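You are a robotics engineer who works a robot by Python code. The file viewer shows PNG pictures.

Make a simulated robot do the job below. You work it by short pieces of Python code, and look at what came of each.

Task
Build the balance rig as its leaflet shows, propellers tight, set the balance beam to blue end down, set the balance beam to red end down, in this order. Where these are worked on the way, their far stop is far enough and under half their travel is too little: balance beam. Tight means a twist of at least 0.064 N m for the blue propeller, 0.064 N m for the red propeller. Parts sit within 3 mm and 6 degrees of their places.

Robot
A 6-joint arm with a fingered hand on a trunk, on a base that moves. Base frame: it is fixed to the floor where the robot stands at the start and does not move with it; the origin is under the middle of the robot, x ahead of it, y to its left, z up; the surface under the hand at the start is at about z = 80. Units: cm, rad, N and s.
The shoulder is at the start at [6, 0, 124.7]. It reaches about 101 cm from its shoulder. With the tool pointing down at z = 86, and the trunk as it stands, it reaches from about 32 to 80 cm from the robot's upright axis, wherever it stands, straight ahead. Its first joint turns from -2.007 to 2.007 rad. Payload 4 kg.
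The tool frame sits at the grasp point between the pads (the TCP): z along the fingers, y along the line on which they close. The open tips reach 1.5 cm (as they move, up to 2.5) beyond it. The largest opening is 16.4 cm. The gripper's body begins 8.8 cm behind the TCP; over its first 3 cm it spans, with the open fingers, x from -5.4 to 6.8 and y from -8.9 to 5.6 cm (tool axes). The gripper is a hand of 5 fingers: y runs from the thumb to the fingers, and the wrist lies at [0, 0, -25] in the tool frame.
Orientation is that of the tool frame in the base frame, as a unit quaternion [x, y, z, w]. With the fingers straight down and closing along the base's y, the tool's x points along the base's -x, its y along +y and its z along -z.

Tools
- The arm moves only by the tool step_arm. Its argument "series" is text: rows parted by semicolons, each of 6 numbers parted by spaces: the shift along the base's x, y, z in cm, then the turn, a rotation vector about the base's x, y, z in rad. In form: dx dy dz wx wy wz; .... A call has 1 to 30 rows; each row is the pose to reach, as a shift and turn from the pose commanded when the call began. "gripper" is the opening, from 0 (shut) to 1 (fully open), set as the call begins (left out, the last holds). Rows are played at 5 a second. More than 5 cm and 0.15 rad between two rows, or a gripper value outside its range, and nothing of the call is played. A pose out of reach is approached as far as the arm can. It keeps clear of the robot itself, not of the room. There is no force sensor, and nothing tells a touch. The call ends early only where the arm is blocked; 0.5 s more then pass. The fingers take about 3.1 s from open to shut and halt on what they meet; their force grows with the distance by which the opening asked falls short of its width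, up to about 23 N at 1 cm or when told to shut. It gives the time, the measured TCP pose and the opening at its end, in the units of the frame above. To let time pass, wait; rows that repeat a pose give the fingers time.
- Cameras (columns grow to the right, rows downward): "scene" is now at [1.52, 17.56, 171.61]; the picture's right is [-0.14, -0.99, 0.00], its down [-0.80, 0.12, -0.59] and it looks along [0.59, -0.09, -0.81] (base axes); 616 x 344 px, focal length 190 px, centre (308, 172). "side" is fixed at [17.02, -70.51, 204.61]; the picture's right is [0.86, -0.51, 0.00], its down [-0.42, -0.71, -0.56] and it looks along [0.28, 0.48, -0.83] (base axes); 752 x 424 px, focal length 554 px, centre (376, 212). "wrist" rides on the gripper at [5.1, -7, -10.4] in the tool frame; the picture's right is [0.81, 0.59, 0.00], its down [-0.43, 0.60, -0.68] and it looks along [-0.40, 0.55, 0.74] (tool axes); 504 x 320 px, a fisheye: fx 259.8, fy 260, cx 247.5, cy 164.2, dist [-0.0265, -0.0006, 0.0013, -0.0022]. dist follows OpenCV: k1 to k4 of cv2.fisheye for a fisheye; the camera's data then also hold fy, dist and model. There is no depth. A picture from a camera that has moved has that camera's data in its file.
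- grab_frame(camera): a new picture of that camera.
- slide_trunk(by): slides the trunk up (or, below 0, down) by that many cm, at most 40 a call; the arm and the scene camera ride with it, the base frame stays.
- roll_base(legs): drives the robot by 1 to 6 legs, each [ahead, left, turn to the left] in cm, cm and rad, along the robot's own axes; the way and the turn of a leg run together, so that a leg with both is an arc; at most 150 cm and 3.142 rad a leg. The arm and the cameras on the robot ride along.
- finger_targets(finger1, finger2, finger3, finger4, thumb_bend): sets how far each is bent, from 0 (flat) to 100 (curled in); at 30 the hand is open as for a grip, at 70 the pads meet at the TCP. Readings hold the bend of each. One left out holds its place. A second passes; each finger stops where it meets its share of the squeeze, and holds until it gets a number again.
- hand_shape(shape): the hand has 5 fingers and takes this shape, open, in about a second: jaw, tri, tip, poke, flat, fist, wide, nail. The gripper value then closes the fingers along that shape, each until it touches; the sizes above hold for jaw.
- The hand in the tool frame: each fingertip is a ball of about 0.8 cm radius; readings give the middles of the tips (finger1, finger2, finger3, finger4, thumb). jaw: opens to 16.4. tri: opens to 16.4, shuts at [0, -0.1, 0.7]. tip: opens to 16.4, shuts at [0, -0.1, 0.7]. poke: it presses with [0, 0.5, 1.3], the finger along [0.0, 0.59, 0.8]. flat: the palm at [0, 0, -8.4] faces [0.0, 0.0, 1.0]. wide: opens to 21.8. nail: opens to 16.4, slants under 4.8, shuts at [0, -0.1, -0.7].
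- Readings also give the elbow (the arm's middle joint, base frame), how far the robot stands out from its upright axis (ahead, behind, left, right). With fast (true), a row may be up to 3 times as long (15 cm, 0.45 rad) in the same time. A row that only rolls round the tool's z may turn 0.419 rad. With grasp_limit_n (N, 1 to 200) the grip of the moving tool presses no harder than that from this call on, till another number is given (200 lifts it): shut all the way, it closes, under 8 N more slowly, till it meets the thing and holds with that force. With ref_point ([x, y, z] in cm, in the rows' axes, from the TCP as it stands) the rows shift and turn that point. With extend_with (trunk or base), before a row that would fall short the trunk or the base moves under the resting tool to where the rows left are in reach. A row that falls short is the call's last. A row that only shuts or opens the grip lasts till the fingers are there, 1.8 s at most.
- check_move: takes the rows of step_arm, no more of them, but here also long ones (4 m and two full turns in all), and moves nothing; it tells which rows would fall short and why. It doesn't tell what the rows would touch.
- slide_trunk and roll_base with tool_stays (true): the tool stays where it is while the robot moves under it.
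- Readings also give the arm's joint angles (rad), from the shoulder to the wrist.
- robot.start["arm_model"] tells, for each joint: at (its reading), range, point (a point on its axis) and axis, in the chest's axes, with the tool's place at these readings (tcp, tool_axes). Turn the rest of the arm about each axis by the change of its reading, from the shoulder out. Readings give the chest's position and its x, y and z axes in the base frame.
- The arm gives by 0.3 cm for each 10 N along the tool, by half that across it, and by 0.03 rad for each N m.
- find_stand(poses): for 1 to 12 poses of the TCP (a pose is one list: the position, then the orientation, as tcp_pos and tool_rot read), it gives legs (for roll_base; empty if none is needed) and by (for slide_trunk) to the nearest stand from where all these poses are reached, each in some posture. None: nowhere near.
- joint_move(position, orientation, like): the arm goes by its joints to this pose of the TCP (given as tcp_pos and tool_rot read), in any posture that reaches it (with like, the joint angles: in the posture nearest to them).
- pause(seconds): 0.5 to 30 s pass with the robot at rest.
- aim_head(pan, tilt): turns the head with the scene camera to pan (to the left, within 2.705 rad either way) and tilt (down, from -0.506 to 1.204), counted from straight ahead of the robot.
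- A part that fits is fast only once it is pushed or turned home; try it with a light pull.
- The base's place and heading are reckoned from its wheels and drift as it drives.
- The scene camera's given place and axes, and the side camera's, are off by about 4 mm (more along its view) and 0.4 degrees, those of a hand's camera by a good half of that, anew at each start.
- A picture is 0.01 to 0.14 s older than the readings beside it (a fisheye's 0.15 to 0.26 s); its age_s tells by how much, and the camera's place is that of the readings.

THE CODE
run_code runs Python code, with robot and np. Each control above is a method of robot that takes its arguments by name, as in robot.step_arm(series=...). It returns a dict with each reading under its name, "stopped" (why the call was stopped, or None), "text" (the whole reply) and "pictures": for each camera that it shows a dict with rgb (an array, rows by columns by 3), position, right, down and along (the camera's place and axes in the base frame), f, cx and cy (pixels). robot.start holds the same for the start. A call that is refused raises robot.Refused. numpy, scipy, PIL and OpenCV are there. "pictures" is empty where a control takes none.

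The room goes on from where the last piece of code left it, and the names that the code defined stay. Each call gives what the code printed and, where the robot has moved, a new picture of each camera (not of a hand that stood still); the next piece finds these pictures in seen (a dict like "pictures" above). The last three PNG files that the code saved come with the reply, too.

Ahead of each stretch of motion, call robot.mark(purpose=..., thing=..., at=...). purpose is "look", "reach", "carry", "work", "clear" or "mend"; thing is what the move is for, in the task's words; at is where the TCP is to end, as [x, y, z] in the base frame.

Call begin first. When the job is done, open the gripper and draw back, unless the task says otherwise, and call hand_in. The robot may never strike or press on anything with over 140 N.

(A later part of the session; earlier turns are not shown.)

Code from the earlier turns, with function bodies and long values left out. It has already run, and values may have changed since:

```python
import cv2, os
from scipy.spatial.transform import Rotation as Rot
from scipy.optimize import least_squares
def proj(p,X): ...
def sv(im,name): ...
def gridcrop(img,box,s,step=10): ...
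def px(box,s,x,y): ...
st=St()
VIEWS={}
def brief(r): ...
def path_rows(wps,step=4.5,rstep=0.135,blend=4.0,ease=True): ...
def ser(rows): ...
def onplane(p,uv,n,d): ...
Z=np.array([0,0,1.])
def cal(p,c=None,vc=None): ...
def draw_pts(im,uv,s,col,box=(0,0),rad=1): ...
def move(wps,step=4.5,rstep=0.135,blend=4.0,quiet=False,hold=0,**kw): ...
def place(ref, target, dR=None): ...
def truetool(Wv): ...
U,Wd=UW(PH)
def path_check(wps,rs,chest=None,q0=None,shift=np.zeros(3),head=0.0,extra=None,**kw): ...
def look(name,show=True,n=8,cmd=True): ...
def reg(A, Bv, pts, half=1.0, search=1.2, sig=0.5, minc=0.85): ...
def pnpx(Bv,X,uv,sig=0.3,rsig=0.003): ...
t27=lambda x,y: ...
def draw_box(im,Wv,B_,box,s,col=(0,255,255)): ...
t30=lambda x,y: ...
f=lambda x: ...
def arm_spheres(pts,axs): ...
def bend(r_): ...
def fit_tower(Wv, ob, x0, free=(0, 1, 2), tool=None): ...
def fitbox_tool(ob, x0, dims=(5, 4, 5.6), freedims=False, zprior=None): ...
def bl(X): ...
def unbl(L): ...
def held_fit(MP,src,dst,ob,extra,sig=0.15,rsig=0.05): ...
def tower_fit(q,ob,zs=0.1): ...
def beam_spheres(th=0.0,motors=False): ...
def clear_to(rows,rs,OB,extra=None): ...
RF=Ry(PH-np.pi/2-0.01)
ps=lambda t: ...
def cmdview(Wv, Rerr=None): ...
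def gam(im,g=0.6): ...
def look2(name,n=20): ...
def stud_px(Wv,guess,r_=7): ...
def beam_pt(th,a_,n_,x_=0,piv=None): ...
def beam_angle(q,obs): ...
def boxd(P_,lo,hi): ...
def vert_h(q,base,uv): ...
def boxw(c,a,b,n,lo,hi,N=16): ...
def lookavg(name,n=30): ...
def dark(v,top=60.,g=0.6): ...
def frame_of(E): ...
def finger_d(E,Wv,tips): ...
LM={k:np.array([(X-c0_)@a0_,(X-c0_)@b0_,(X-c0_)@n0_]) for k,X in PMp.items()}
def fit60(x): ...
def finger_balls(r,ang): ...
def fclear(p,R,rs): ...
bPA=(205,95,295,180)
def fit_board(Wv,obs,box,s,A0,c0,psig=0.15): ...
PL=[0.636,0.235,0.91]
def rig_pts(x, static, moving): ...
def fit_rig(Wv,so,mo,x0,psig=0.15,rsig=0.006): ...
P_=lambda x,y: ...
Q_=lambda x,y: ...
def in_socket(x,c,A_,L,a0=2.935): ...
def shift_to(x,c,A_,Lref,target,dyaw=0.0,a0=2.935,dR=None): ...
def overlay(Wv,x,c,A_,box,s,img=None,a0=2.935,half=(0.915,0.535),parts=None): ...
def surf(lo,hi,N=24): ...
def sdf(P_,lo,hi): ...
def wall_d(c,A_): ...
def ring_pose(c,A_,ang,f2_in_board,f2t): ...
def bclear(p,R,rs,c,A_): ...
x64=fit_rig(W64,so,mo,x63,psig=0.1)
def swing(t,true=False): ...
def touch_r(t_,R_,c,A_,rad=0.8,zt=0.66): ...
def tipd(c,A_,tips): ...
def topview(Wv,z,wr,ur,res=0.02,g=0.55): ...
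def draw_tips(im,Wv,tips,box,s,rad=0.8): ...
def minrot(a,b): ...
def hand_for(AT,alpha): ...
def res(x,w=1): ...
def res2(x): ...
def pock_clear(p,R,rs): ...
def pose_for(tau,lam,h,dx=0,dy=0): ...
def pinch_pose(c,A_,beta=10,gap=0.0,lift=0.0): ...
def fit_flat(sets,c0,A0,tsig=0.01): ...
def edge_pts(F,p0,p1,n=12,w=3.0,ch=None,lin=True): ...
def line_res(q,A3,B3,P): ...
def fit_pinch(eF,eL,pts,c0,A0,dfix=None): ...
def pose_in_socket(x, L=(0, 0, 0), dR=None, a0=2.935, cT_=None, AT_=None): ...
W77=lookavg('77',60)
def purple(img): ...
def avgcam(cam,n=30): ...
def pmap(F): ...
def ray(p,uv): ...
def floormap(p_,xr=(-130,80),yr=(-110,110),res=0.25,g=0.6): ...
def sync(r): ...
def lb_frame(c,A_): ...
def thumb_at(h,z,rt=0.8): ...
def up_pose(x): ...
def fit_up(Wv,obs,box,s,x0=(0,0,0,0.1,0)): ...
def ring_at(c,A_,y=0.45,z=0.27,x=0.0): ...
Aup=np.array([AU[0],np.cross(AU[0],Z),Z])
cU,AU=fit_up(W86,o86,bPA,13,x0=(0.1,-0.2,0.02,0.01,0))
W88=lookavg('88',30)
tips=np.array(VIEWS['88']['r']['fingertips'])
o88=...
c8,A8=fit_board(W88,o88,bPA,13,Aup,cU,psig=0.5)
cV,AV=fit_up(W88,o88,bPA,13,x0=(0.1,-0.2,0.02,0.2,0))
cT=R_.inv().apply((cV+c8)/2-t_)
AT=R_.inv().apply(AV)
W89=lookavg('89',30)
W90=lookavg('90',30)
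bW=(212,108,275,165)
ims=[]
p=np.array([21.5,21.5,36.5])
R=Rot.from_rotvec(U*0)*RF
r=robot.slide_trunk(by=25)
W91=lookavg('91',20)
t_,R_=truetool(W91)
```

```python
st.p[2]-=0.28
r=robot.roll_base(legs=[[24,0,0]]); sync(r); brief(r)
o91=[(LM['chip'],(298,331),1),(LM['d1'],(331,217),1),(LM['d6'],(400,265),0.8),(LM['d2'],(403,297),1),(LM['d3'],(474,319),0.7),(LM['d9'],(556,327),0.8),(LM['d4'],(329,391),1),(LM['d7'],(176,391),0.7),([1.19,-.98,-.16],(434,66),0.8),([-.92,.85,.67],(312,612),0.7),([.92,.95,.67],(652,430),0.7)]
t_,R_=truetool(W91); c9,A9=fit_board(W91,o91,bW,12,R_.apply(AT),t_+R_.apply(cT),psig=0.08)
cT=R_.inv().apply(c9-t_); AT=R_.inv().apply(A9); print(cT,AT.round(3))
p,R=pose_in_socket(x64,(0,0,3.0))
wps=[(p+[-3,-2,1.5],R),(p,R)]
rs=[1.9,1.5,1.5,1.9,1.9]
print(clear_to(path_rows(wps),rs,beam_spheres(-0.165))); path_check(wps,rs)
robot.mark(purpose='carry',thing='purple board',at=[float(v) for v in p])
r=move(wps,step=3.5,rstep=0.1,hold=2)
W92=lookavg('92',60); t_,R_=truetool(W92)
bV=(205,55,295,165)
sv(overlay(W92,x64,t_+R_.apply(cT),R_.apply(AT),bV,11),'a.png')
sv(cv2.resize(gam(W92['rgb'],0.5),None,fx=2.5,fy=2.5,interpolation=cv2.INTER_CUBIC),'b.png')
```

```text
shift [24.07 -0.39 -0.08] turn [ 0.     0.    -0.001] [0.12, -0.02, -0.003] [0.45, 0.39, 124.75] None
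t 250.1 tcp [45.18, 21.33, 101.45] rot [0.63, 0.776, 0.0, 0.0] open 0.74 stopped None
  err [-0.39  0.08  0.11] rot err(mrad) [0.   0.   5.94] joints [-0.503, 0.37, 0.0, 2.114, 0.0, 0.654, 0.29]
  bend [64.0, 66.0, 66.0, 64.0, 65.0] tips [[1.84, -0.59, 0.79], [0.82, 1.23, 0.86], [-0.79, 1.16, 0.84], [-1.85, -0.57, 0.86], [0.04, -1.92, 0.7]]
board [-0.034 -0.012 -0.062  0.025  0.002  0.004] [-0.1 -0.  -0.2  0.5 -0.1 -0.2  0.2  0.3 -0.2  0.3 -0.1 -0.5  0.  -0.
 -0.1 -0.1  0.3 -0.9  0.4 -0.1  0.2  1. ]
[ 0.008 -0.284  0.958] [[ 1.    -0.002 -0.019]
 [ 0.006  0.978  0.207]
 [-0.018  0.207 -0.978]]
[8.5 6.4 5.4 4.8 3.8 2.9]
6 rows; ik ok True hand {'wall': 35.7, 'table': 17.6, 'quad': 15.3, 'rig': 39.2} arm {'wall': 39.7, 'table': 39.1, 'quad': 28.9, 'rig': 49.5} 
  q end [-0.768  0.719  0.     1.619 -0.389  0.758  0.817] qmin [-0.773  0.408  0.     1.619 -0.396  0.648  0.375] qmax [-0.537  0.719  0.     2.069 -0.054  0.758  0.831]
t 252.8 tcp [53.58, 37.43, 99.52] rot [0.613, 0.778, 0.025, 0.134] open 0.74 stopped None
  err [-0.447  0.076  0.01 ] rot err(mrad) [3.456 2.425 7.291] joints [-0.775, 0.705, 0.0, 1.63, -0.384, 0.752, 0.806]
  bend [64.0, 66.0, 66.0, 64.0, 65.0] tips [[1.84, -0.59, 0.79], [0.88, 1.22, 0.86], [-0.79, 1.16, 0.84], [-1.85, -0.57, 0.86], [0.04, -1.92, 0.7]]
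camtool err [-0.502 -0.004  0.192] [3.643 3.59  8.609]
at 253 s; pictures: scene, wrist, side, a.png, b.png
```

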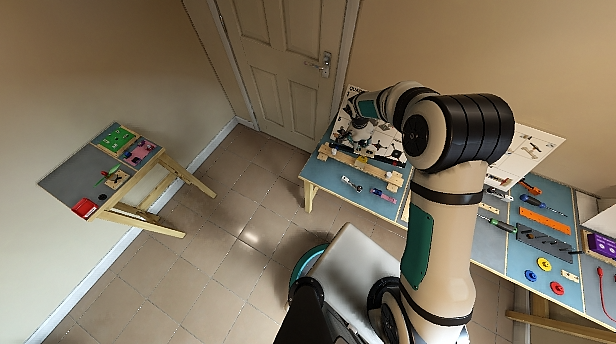

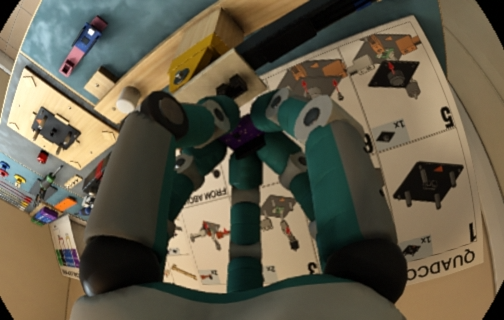

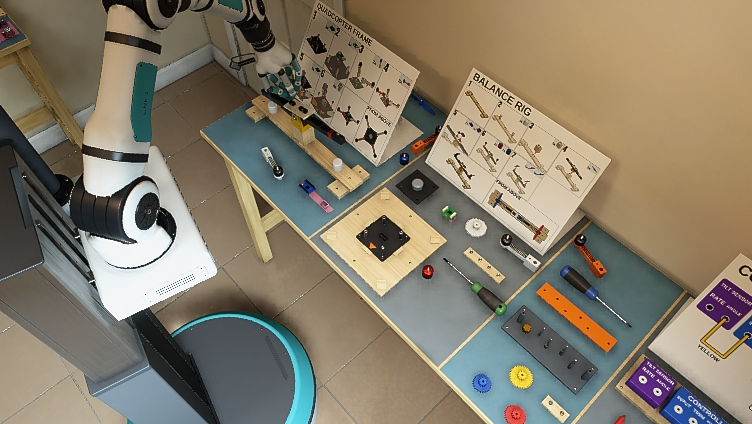

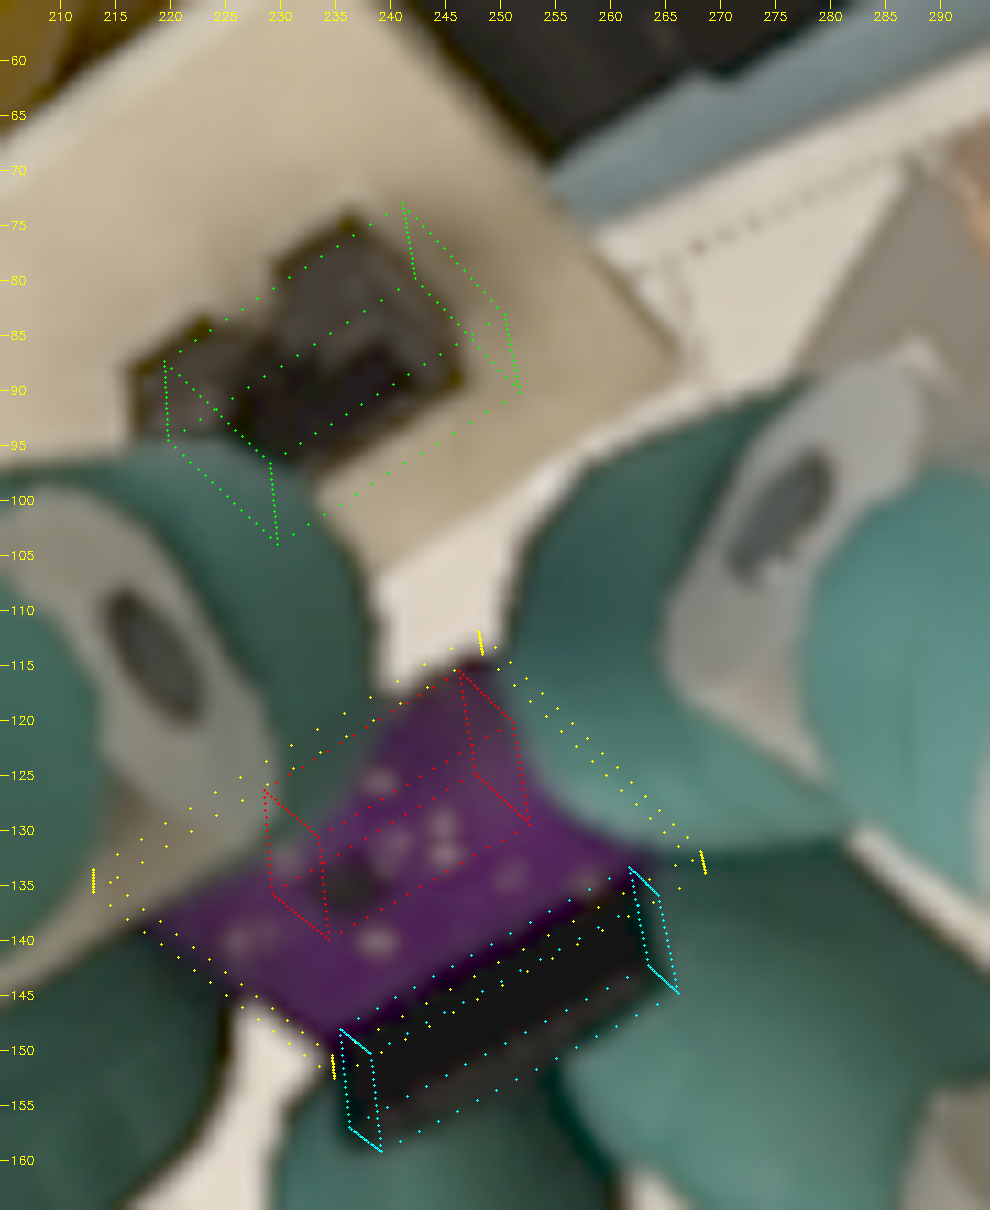

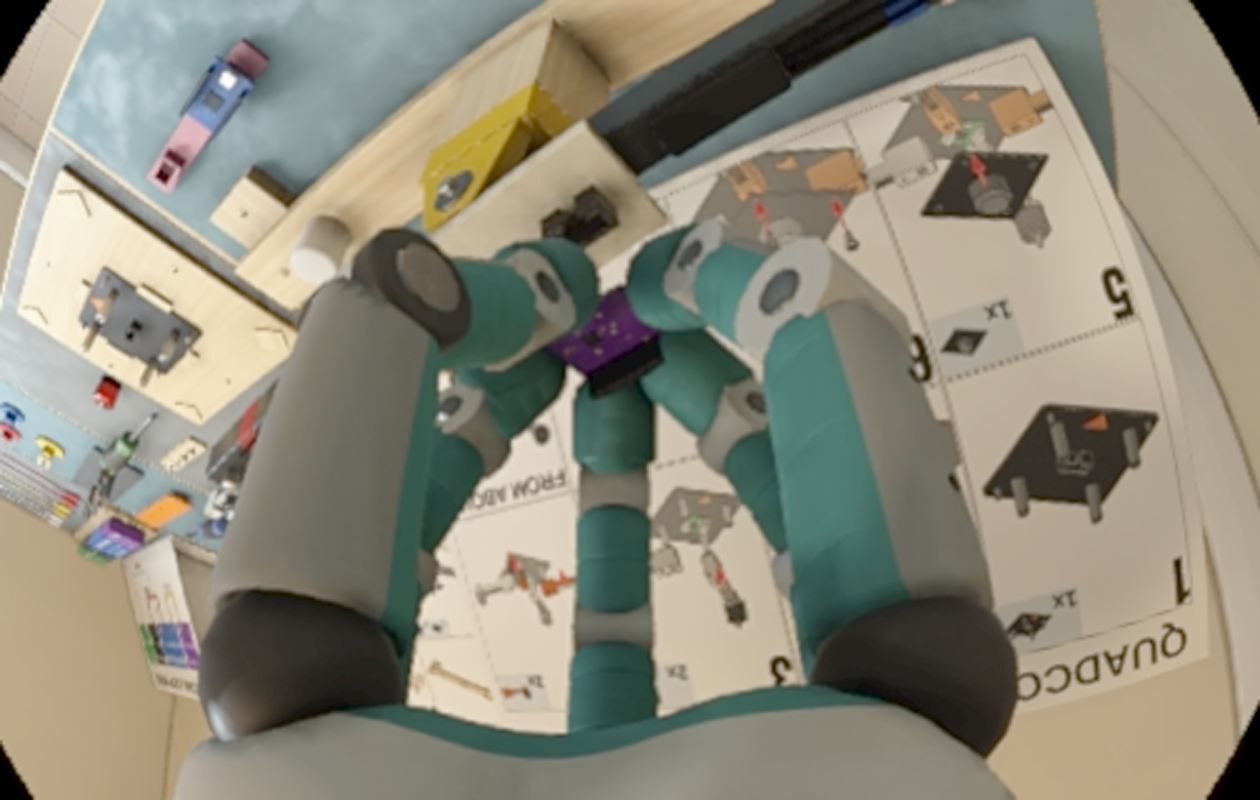

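```python
bX=(160,0,290,110)
def rig_overlay(Wv,x,box,s,g=0.5):
    im=gridcrop(gam(Wv['rgb'],g),box,s,5); q=cal(Wv); _,M_,Am=rig_pts(x,[[0,0,0]],[[0,0,0]]); S_,_,_=rig_pts(x,[[0,0,0],[1,0,0],[0,1,0],[0,0,1]],[[0,0,0]]); As=S_[1:]-S_[0]
    for lo,hi,col in [([-4.7,-2.05,1.65],[4.7,2.05,2.05],(255,0,0)),([2.02,-.535,2.05],[3.85,.535,2.88],(0,255,0)),([2.235,-.34,2.87],[3.635,.34,2.88],(0,255,255)),([-3.635,-.525,2.05],[-.765,.525,2.88],(0,255,0))]:
        draw_pts(im,proj(q,boxw(M_[0],*Am,lo,hi)),s,col,box,1)
    draw_pts(im,proj(q,boxw(S_[0],*As,[-2.5,-2,-9.8],[2.5,2,-4.2])),s,(0,0,255),box,1)
    return im
so=[([2.5,-2,-9.8],np.array([554/2.5-.5,22/2.5-.5]),0.5),([2.5,-2,-4.2],np.array([535/2.5-.5,85/2.5-.5]),0.5)]
mo=[([3.85,-.535,2.05],px(bV,11,349,210),1),([3.85,.535,2.88],px(bV,11,466,380),1),([2.02,-.535,2.05],px(bV,11,127,368),1),([3.19,-.535,2.05],px(bV,11,272,263),0.7),([2.69,-.535,2.05],px(bV,11,205,318),0.7),([4.7,2.05,2.05],px(bV,11,688,362),0.7),([4.7,-2.05,1.65],np.array([583/2.5-.5,120/2.5-.5]),0.5)]
x92=fit_rig(W92,so,mo,x64,psig=0.3)
sv(rig_overlay(W92,x92,bX,10),'a.png')
bY=(185,40,280,110); sv(gridcrop(gam(W92['rgb'],0.5),bY,14,5),'b.png')
qq=cal(VIEWS['92']['side'])
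```

```text
rig [60.672 20.47  92.181  0.001 -0.     0.001] -13.5 [-0.2 -0.1 -0.1  0.1  0.3 -0.6  0.6  0.1 -0.3  0.  -0.3  0.   0.  -0.6
 -0.1  1.5 -0.1  0.4]
at 253 s; pictures: a.png, b.png
```

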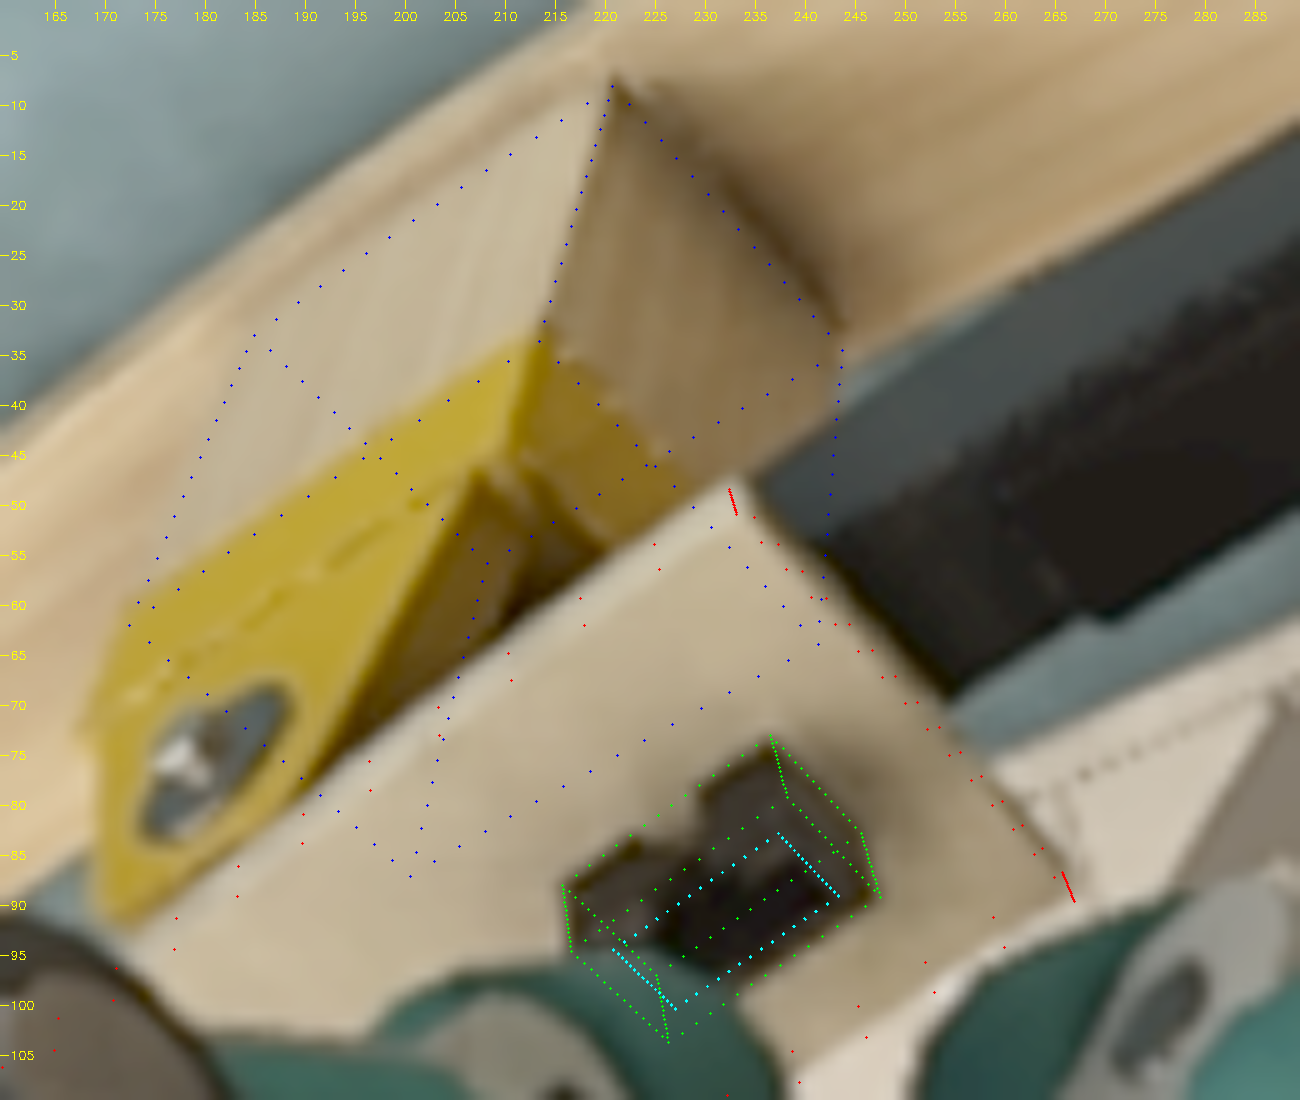

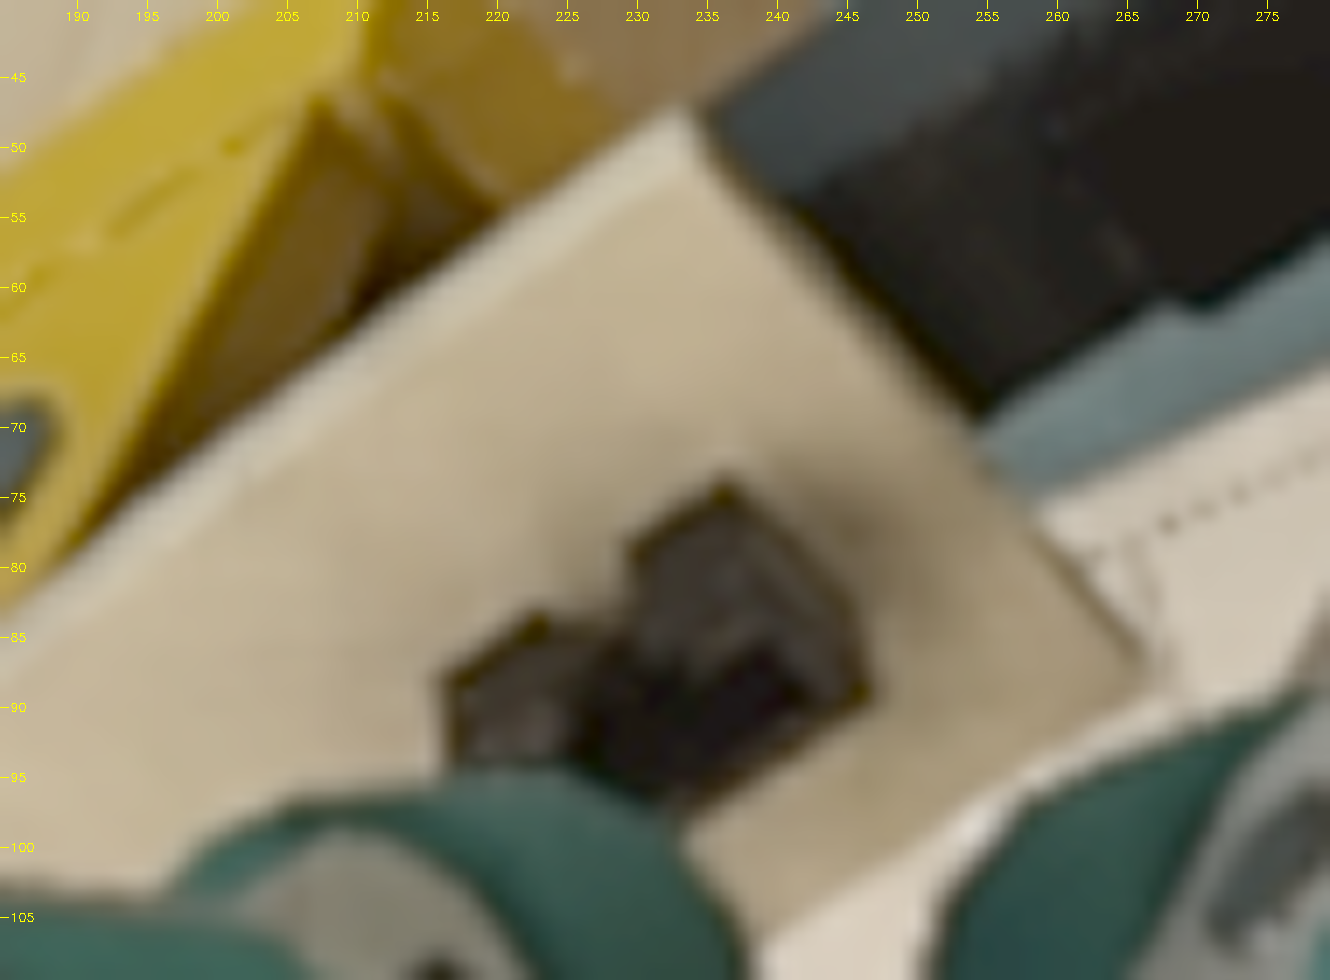

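```python
def side_angle(F=None,show=False,ref=None):
    # beam angle from the dark bar's lower edge on the red side and the bands, against a reference picture
    p_=avgcam('side',12) if F is None else F
    return p_
S92=avgcam('side',16); qs=cal(S92)
def band_c(F,col,guess,r_=9):
    x,y=map(int,guess); sub=F[y-r_:y+r_+1,x-r_:x+r_+1].astype(float)
    m=(sub[...,0]-0.5*(sub[...,1]+sub[...,2])) if col=='r' else (sub[...,2]-0.5*(sub[...,1]+sub[...,0]))
    m=np.maximum(m-0.45*m.max(),0); yy,xx=np.mgrid[-r_:r_+1,-r_:r_+1]; return np.array([x+(m*xx).sum()/m.sum(),y+(m*yy).sum()/m.sum()])
for k in ['56','57','59','64','68','77','92']:
    F=VIEWS[k]['side']['rgb']; th0=0 if k in('56','57') else -0.165
    print(k,band_c(F,'r',proj(qs,beam_pt(th0,-13.2,0.5))[0]).round(2),band_c(F,'b',proj(qs,beam_pt(th0,13.2,0.5))[0],6).round(2))
for th in (0,-9.4,-13.5,-22): print(th,proj(qs,beam_pt(np.radians(th),-13.2,0.5))[0].round(2),proj(qs,beam_pt(np.radians(th),13.2,0.5))[0].round(2))
for k,Wv,xx in [('77',W77,x64),('92',W92,x64)]:
    print(k,proj(cal(Wv),rig_pts(xx,[[0,0,0]],[[17,0,1.45],[-17,0,1.45]])[1]))
sv(gridcrop(gam(W92['rgb'],0.5),(260,0,400,70),9,10),'a.png')
```

```text
56 [331.06 141.41] [267.56  88.42]
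57 [331.07 141.39] [267.43  88.54]
59 [331.36 140.16] [267.59  89.55]
64 [330.07 135.9 ] [278.11  97.73]
68 [329.25 134.27] [269.24  95.99]
77 [329.24 134.28] [269.22  95.93]
92 [329.27 134.22] [269.19  95.93]
0 [331.94 139.53] [272.35  88.11]
-9.4 [330.78 133.53] [273.7   93.86]
-13.5 [330.   130.69] [274.5  96.5]
-22 [327.88 124.45] [276.55 102.16]
77 [[396.809  -3.832]
 [ 93.395 183.536]]
92 [[405.237 -11.721]
 [ 95.461 186.199]]
at 253 s; pictures: a.png
```

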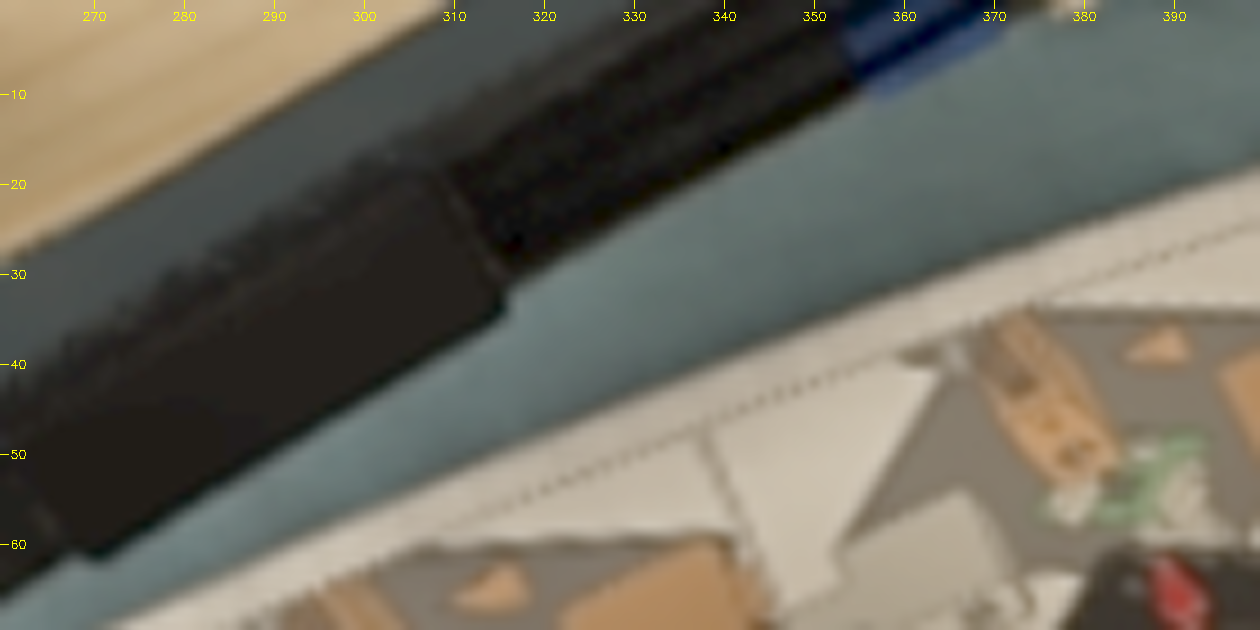

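```python
def bang(n=6,F=None):
    F=avgcam('side',n)['F'] if F is None else F
    y=134.0
    for i in range(2): c=band_c(F,'r',(329.3+(y-134)*0.25,y),11); y=c[1]
    return -11.7+(y-134.25)/0.66
def fit_rig2(Wv,so,mo,x0,edges=(),psig=(0.3,0.3,0.12),rsig=0.006,asig=0.01,verbose=True):
    q=cal(Wv); uv=np.array([o[1] for o in so+mo]); w_=np.array([o[2] for o in so+mo])[:,None]
    def f(x):
        S_,M_,_=rig_pts(x,[o[0] for o in so] or [[0,0,0]],[o[0] for o in mo]); S_=S_[:len(so)]
        out=[((proj(q,np.vstack([S_,M_]))-uv)*w_/0.5).ravel()]
        for A3,B3,Pe,we in edges:
            _,E,_=rig_pts(x,[[0,0,0]],[np.array(A3)*(1-t)+np.array(B3)*t for t in np.linspace(0,1,40)]); L=proj(q,E)
            i=np.clip(np.argmin(np.linalg.norm(Pe[:,None]-L[None],axis=2),1),0,38); d=L[i+1]-L[i]; d/=np.linalg.norm(d,axis=1)[:,None]
            out.append(((Pe-L[i])*np.c_[-d[:,1],d[:,0]]).sum(1)*we/0.5)
        return np.r_[np.concatenate(out),(x[:3]-x0[:3])/np.array(psig),x[3:6]/rsig,(x[6]-x0[6])/asig]
    s_=least_squares(f,x0,loss='soft_l1')
    if verbose: print('rig',s_.x[:6].round(3),np.degrees(s_.x[6]).round(1),np.round(s_.fun[:-7]*0.5,1))
    return s_.x
print(bang())
x0=x64.copy(); x0[6]=np.radians(-11.7); x0[3:6]=0
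mo=[([3.85,-.535,2.05],px(bY,14,724,478),1),([3.85,.535,2.88],px(bY,14,878,695),1),([2.02,-.535,2.05],px(bY,14,437,683),1),([3.19,-.535,2.05],px(bY,14,622,548),0.7),([2.69,-.535,2.05],px(bY,14,540,608),0.7),([4.7,2.05,2.05],px(bY,14,1158,690),0.7),([4.7,-2.05,1.55],px(bY,14,678,98),0.5)]
so=[([2.5,-2,-9.8],px(bX,10,613,76),0.5),([2.5,-2,-4.2],px(bX,10,540,330),0.5),([-2.5,-2,-4.2],px(bX,10,128,597),0.4),([2.5,2,-9.8],px(bX,10,848,325),0.3)]
x92=fit_rig2(W92,so,mo,x0); fit_rig2(W92,so,mo,x0,psig=(1,1,1))
p,R=pose_in_socket(x92,(0,0,0.6))
robot.mark(purpose='carry',thing='purple board',at=[float(v) for v in p])
r=move([(p,R)],step=0.9,rstep=0.05,hold=2)
W93=lookavg('93',60); t_,R_=truetool(W93); print('beam',bang())
bZ=(205,70,290,165)
im=overlay(W93,x92,t_+R_.apply(cT),R_.apply(AT),bZ,12)
_,M_,Am=rig_pts(x92,[[0,0,0]],[[0,0,0]]); draw_pts(im,proj(cal(W93),boxw(M_[0],*Am,[-4.7,-2.05,1.55],[4.7,2.05,2.05])),12,(255,0,255),bZ,1)
sv(im,'a.png'); sv(rig_overlay(W93,x92,(160,10,290,125),10),'b.png')
```

```text
-5.517428623589969
rig [60.55  20.609 92.272  0.     0.002  0.001] -11.8 [ 0.  -0.1 -0.  -0.1 -0.   0.7 -0.1  0.4  0.3 -0.5  0.2  0.6 -0.3 -0.4
 -0.1 -0.1 -0.1 -0.3  0.1  0.9 -0.3  0.5]
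rig [60.598 20.565 92.184  0.     0.003  0.001] -11.8 [ 0.  -0.1  0.  -0.   0.   0.7 -0.1  0.4  0.3 -0.5  0.1  0.5 -0.2 -0.5
 -0.1 -0.1 -0.  -0.3 -0.   0.8 -0.3  0.6]
t 254.4 tcp [53.79, 36.64, 97.07] rot [0.609, 0.779, 0.011, 0.152] open 0.74 stopped None
  err [-0.346 -0.107  0.129] rot err(mrad) [-0.717 -1.226 13.668] joints [-0.782, 0.763, 0.0, 1.618, -0.447, 0.75, 0.864]
  bend [64.0, 66.0, 66.0, 64.0, 65.0] tips [[1.84, -0.59, 0.79], [0.88, 1.22, 0.86], [-0.79, 1.16, 0.84], [-1.85, -0.57, 0.86], [0.04, -1.92, 0.7]]
camtool err [-0.42  -0.     0.194] [-2.394  0.64  11.505]
beam -5.653283368948994
at 254 s; pictures: scene, wrist, side, a.png, b.png
```

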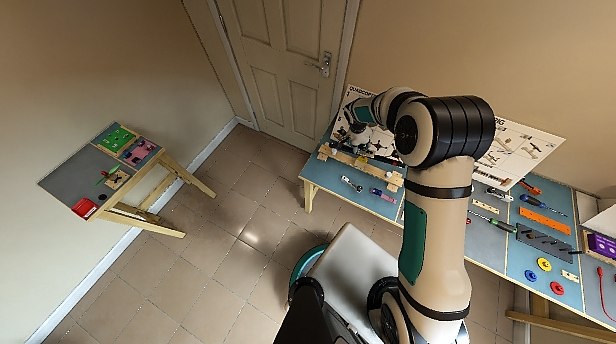

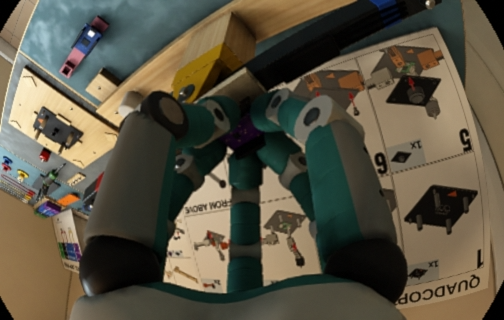

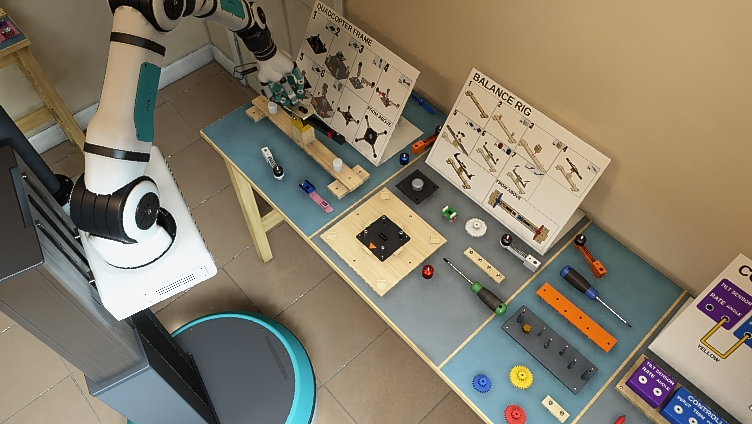

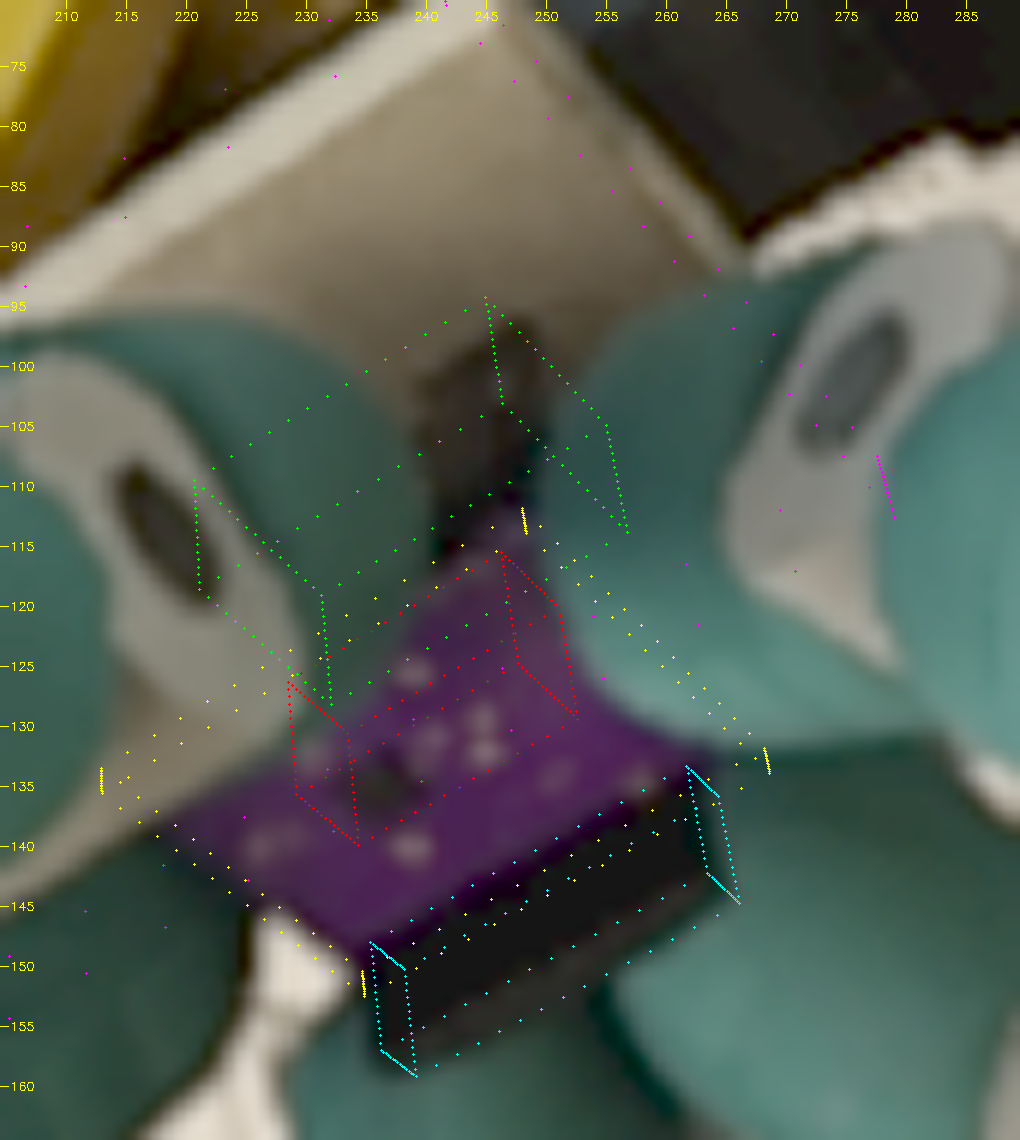

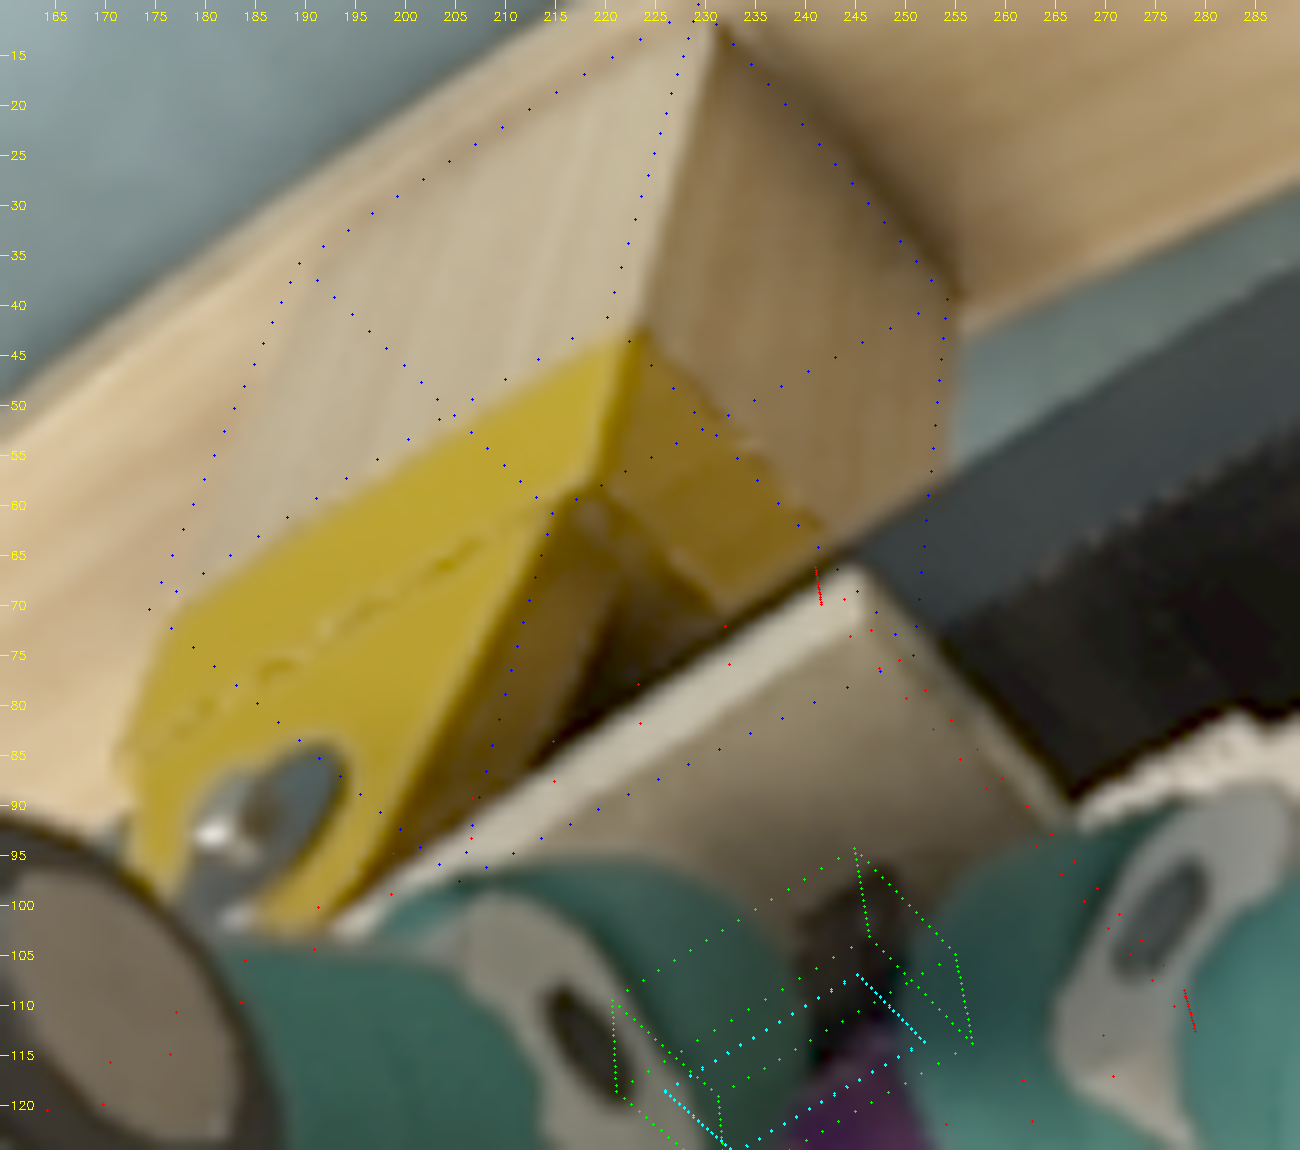

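```python
def red_c(F):
    sub=F[118:162,320:342].astype(float); m=np.maximum(sub[...,0]-1.9*0.5*(sub[...,1]+sub[...,2])-8,0); yy,xx=np.mgrid[118:162,320:342]
    y=(m*yy).sum()/m.sum(); m=m*(np.abs(yy-y)<7); return (m*yy).sum()/m.sum(),(m*xx).sum()/m.sum(),m.sum()
for k in ['56','57','59','64','68','77','92','93']: print(k,np.round(red_c(VIEWS[k]['side']['rgb']),2))
y0_=red_c(S92['F'])[0]
def bang(n=8,F=None):
    F=avgcam('side',n)['F'] if F is None else F
    return round(-11.7+(red_c(F)[0]-y0_)/0.66,2)
print([bang() for i in range(3)])
bX2=(160,10,290,125)
so=[([2.5,-2,-9.8],px(bX2,10,712,18),0.4),([2.5,-2,-4.2],px(bX2,10,640,325),0.5),([-2.5,-2,-4.2],px(bX2,10,180,607),0.4),([2.5,2,-9.8],px(bX2,10,962,292),0.3)]
bY2=(225,58,275,120); sv(gridcrop(np.clip((np.maximum(W93['F']-1,0)/150)**0.5*255,0,255).astype(np.uint8),bY2,18,5),'a.png')
```

```text
56 [ 140.6   332.07 1928.35]
57 [ 140.56  332.12 1894.6 ]
59 [ 140.3   331.79 1820.45]
64 [ 134.93  330.73 1478.  ]
68 [ 133.21  329.86 1308.7 ]
77 [ 133.2   329.87 1314.5 ]
92 [ 133.16  329.88 1361.9 ]
93 [ 133.22  329.84 1350.4 ]
[np.float64(-11.59), np.float64(-11.59), np.float64(-11.59)]
at 254 s; pictures: a.png
```

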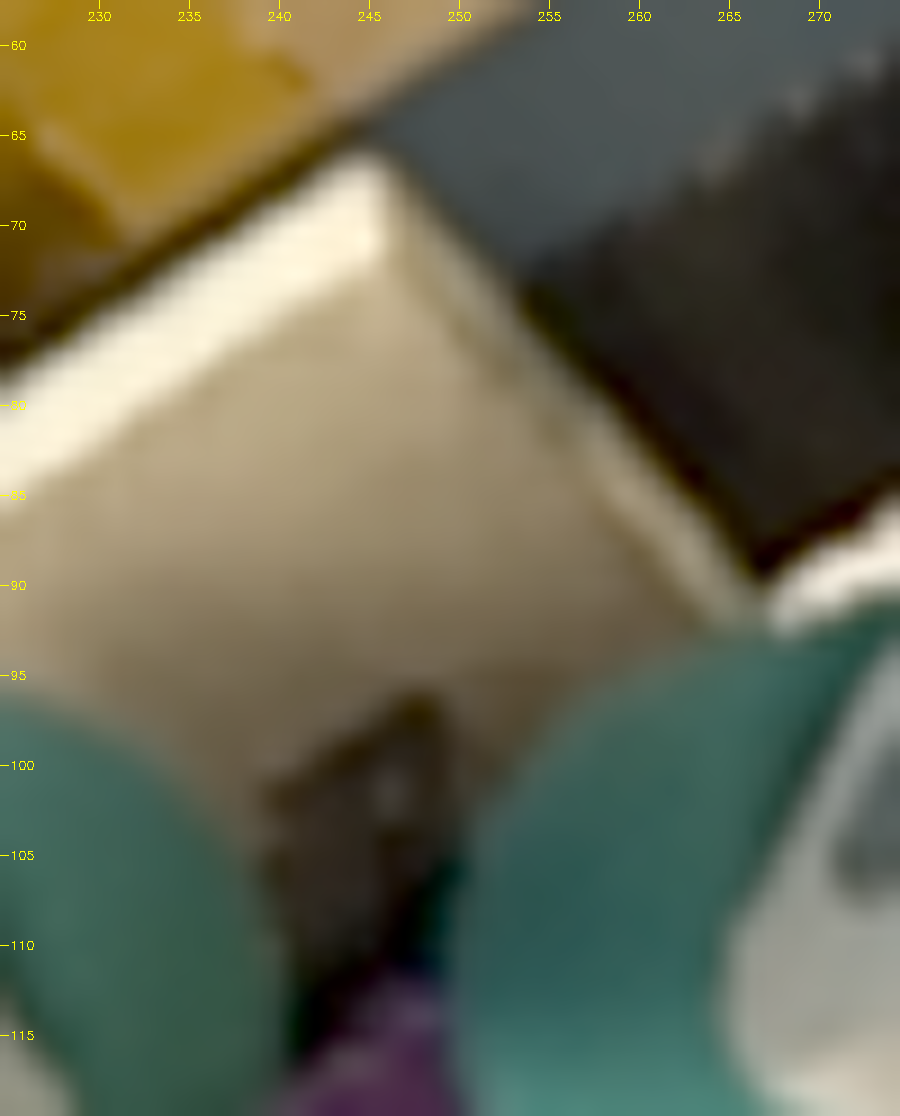

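```python
def to_beam(Wv,x,uv,n):
    _,M_,Am=rig_pts(x,[[0,0,0]],[[0,0,n]]); X=onplane(cal(Wv),uv,Am[2],M_[0]@Am[2]); return ((X-M_[0])@Am.T+[0,0,n]).round(3)
print(to_beam(W92,x92,px(bY,14,690,165),2.05),to_beam(W92,x92,px(bY,14,678,98),1.45),to_beam(W92,x92,px(bY,14,724,478),2.05),to_beam(W92,x92,px(bY,14,622,548),2.05))
DKT=[4.68,-2.05,2.05]; DKB=[4.68,-2.05,1.45]
mo=[([3.85,-.535,2.05],px(bY2,18,428,688),1),([3.19,-.535,2.05],px(bY2,18,258,792),0.8),(DKT,px(bY2,18,388,262),0.8),(DKB,px(bY2,18,365,148),0.6)]
x93=fit_rig2(W93,so,mo,x92,psig=(.2,.2,.1))
t_,R_=truetool(W93); c=t_+R_.apply(cT); A_=R_.apply(AT)
def plug_state(Wv,x,cT_=None,AT_=None,a0=2.935,pl=None):
    t_,R_=truetool(Wv); c=t_+R_.apply(cT if cT_ is None else cT_); A_=R_.apply(AT if AT_ is None else AT_); _,M_,Am=rig_pts(x,[[0,0,0]],[[a0,0,2.88]])
    L=in_socket(x,c,A_,[[0,0,-PL[2]]],a0)[0]; M=A_@Am.T; d=(c-cal(Wv)['position']); d=d@Am.T/-(d@Am[2])
    print('plug',L.round(3),'yaw',np.degrees(np.arctan2(M[0,1],M[0,0])).round(1),'roll',np.degrees(M[0,2]).round(1),'lean',np.degrees(-M[1,2]).round(1),'ray',d.round(2)); return L,M
plug_state(W93,x93)
for k,xx in [('57',None)]: pass
```

```text
[ 4.71  -1.994  2.05 ] [ 4.753 -2.046  1.45 ] [ 3.807 -0.516  2.05 ] [ 3.191 -0.517  2.05 ]
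rig [60.725 20.73  92.276  0.     0.002 -0.003] -11.6 [ 0.4 -0.3 -0.2  0.1 -0.3  0.3  0.2  0.5  0.2  0.1  0.5 -0.2 -0.6 -0.2
 -0.3  0.3]
plug [-0.11  -0.189  0.561] yaw -0.9 roll -0.3 lean -0.1 ray [-0.55  0.91 -1.  ]
at 254 s; pictures: none, as the robot has not moved
```

```python
def track(Fa,Fb,uv,guess=None,r_=6,srch=6,up=8):
    guess=uv if guess is None else guess
    def patch(F,c,r):
        g=np.log(F.mean(2)+6).astype(np.float32); ax=np.arange(-r*up,r*up+1)/up; X,Y=np.meshgrid(c[0]+ax,c[1]+ax)
        return cv2.remap(g,X.astype(np.float32),Y.astype(np.float32),cv2.INTER_CUBIC,borderMode=cv2.BORDER_REPLICATE)
    m=cv2.matchTemplate(patch(Fb,guess,r_+srch),patch(Fa,uv,r_),cv2.TM_CCOEFF_NORMED); i,j=np.unravel_index(m.argmax(),m.shape)
    return np.array(guess)+np.array([j,i])/up-srch,float(m.max())
REF=dict(W=W93,x=x93,so=so,mo=mo)
def retrack(Wv,x0,ang=None,ref=None,rad=(6,4,4,4,5,5),verbose=True):
    ref=REF if ref is None else ref; x0=x0.copy()
    if ang is not None: x0[6]=np.radians(ang)
    Sa,Ma,_=rig_pts(ref['x'],[o[0] for o in ref['so']],[o[0] for o in ref['mo']]); Sb,Mb,_=rig_pts(x0,[o[0] for o in ref['so']],[o[0] for o in ref['mo']])
    d=proj(cal(Wv),np.vstack([Sb,Mb]))-proj(cal(ref['W']),np.vstack([Sa,Ma])); out=[]
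    for o,dd in zip(ref['so']+ref['mo'],d):
        uv,sc=track(ref['W']['F'],Wv['F'],o[1],o[1]+dd,r_=5,srch=4); out.append((o[0],uv,o[2]*(1 if sc>0.9 else 0.3 if sc>0.8 else 0.02),sc))
    if verbose: print('scores',[round(o[3],2) for o in out])
    n=len(ref['so']); return fit_rig2(Wv,[o[:3] for o in out[:n]],[o[:3] for o in out[n:]],x0,psig=(.15,.15,.1),asig=0.004,verbose=verbose)
def board_shift(Wa,Wb,pts=((238.5,140),(244.5,131),(238.5,125.5),(236.5,135.3),(238,158))):
    print('board px shift',[np.round(track(Wa['F'],Wb['F'],p_,r_=4,srch=3)[0]-p_,1).tolist() for p_ in pts])
def show(Wv,x,name='a.png',box=(205,70,290,165),s=12,a0=2.935):
    t_,R_=truetool(Wv); im=overlay(Wv,x,t_+R_.apply(cT),R_.apply(AT),box,s,a0=a0)
    _,M_,Am=rig_pts(x,[[0,0,0]],[[0,0,0]]); draw_pts(im,proj(cal(Wv),boxw(M_[0],*Am,[-4.68,-2.05,1.45],[4.68,2.05,2.05])),s,(255,0,255),box,1); sv(im,name)
def nudge(x,d,dyaw=0,droll=0,dlean=0,**kw):
    _,M_,Am=rig_pts(x,[[0,0,0]],[[0,0,0]]); ref=st.p+st.R.apply(cT-PL[2]*AT[2])
    dR=Rot.from_rotvec(np.radians(dyaw)*np.cross(Am[0],Am[1])+np.radians(droll)*np.cross(Am[0],Am[2])+np.radians(dlean)*np.cross(Am[2],Am[1]))
    p,R=place(ref,ref+np.array(d)@Am,dR); return move([(p,R)],step=0.3,rstep=0.05,hold=2,quiet=True,**kw)
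robot.mark(purpose='carry',thing='purple board',at=[float(v) for v in st.p-1.1*Z])
r=nudge(x93,(0.11,0.19,-0.36),dyaw=0.9); brief(r)
W94=lookavg('94',40); an=bang(); print('beam',an); x94=retrack(W94,x93,an); plug_state(W94,x94); board_shift(W93,W94); show(W94,x94)
```

```text
t 255.3 tcp [53.79, 36.88, 96.65] rot [0.618, 0.771, 0.011, 0.154] open 0.74 stopped None
  err [-0.524  0.06   0.084] rot err(mrad) [-0.956 -3.47   5.254] joints [-0.782, 0.773, 0.0, 1.606, -0.449, 0.752, 0.888]
  bend [64.0, 66.0, 66.0, 64.0, 65.0] tips [[1.84, -0.59, 0.79], [0.88, 1.22, 0.86], [-0.79, 1.16, 0.84], [-1.85, -0.57, 0.86], [0.04, -1.92, 0.7]]
camtool err [-0.413 -0.023  0.19 ] [ 1.674 -2.569  4.871]
beam -13.76
scores [0.99, 0.98, 0.99, 0.98, 0.99, 0.93, 0.98, 0.98]
rig [60.712 20.718 92.236  0.003  0.002 -0.003] -13.7 [ 0.2 -0.1 -0.2  0.1 -0.3  0.7  0.1  0.4  0.7 -0.3  0.1  0.8 -0.4 -0.4
 -0.3  0.1]
plug [-0.097  0.02   0.34 ] yaw 0.4 roll 1.8 lean -0.2 ray [-0.53  0.88 -1.  ]
board px shift [[0.2, 0.1], [0.0, 0.0], [0.1, 0.0], [0.0, 0.2], [0.0, 0.0]]
at 255 s; pictures: scene, wrist, side, a.png
```

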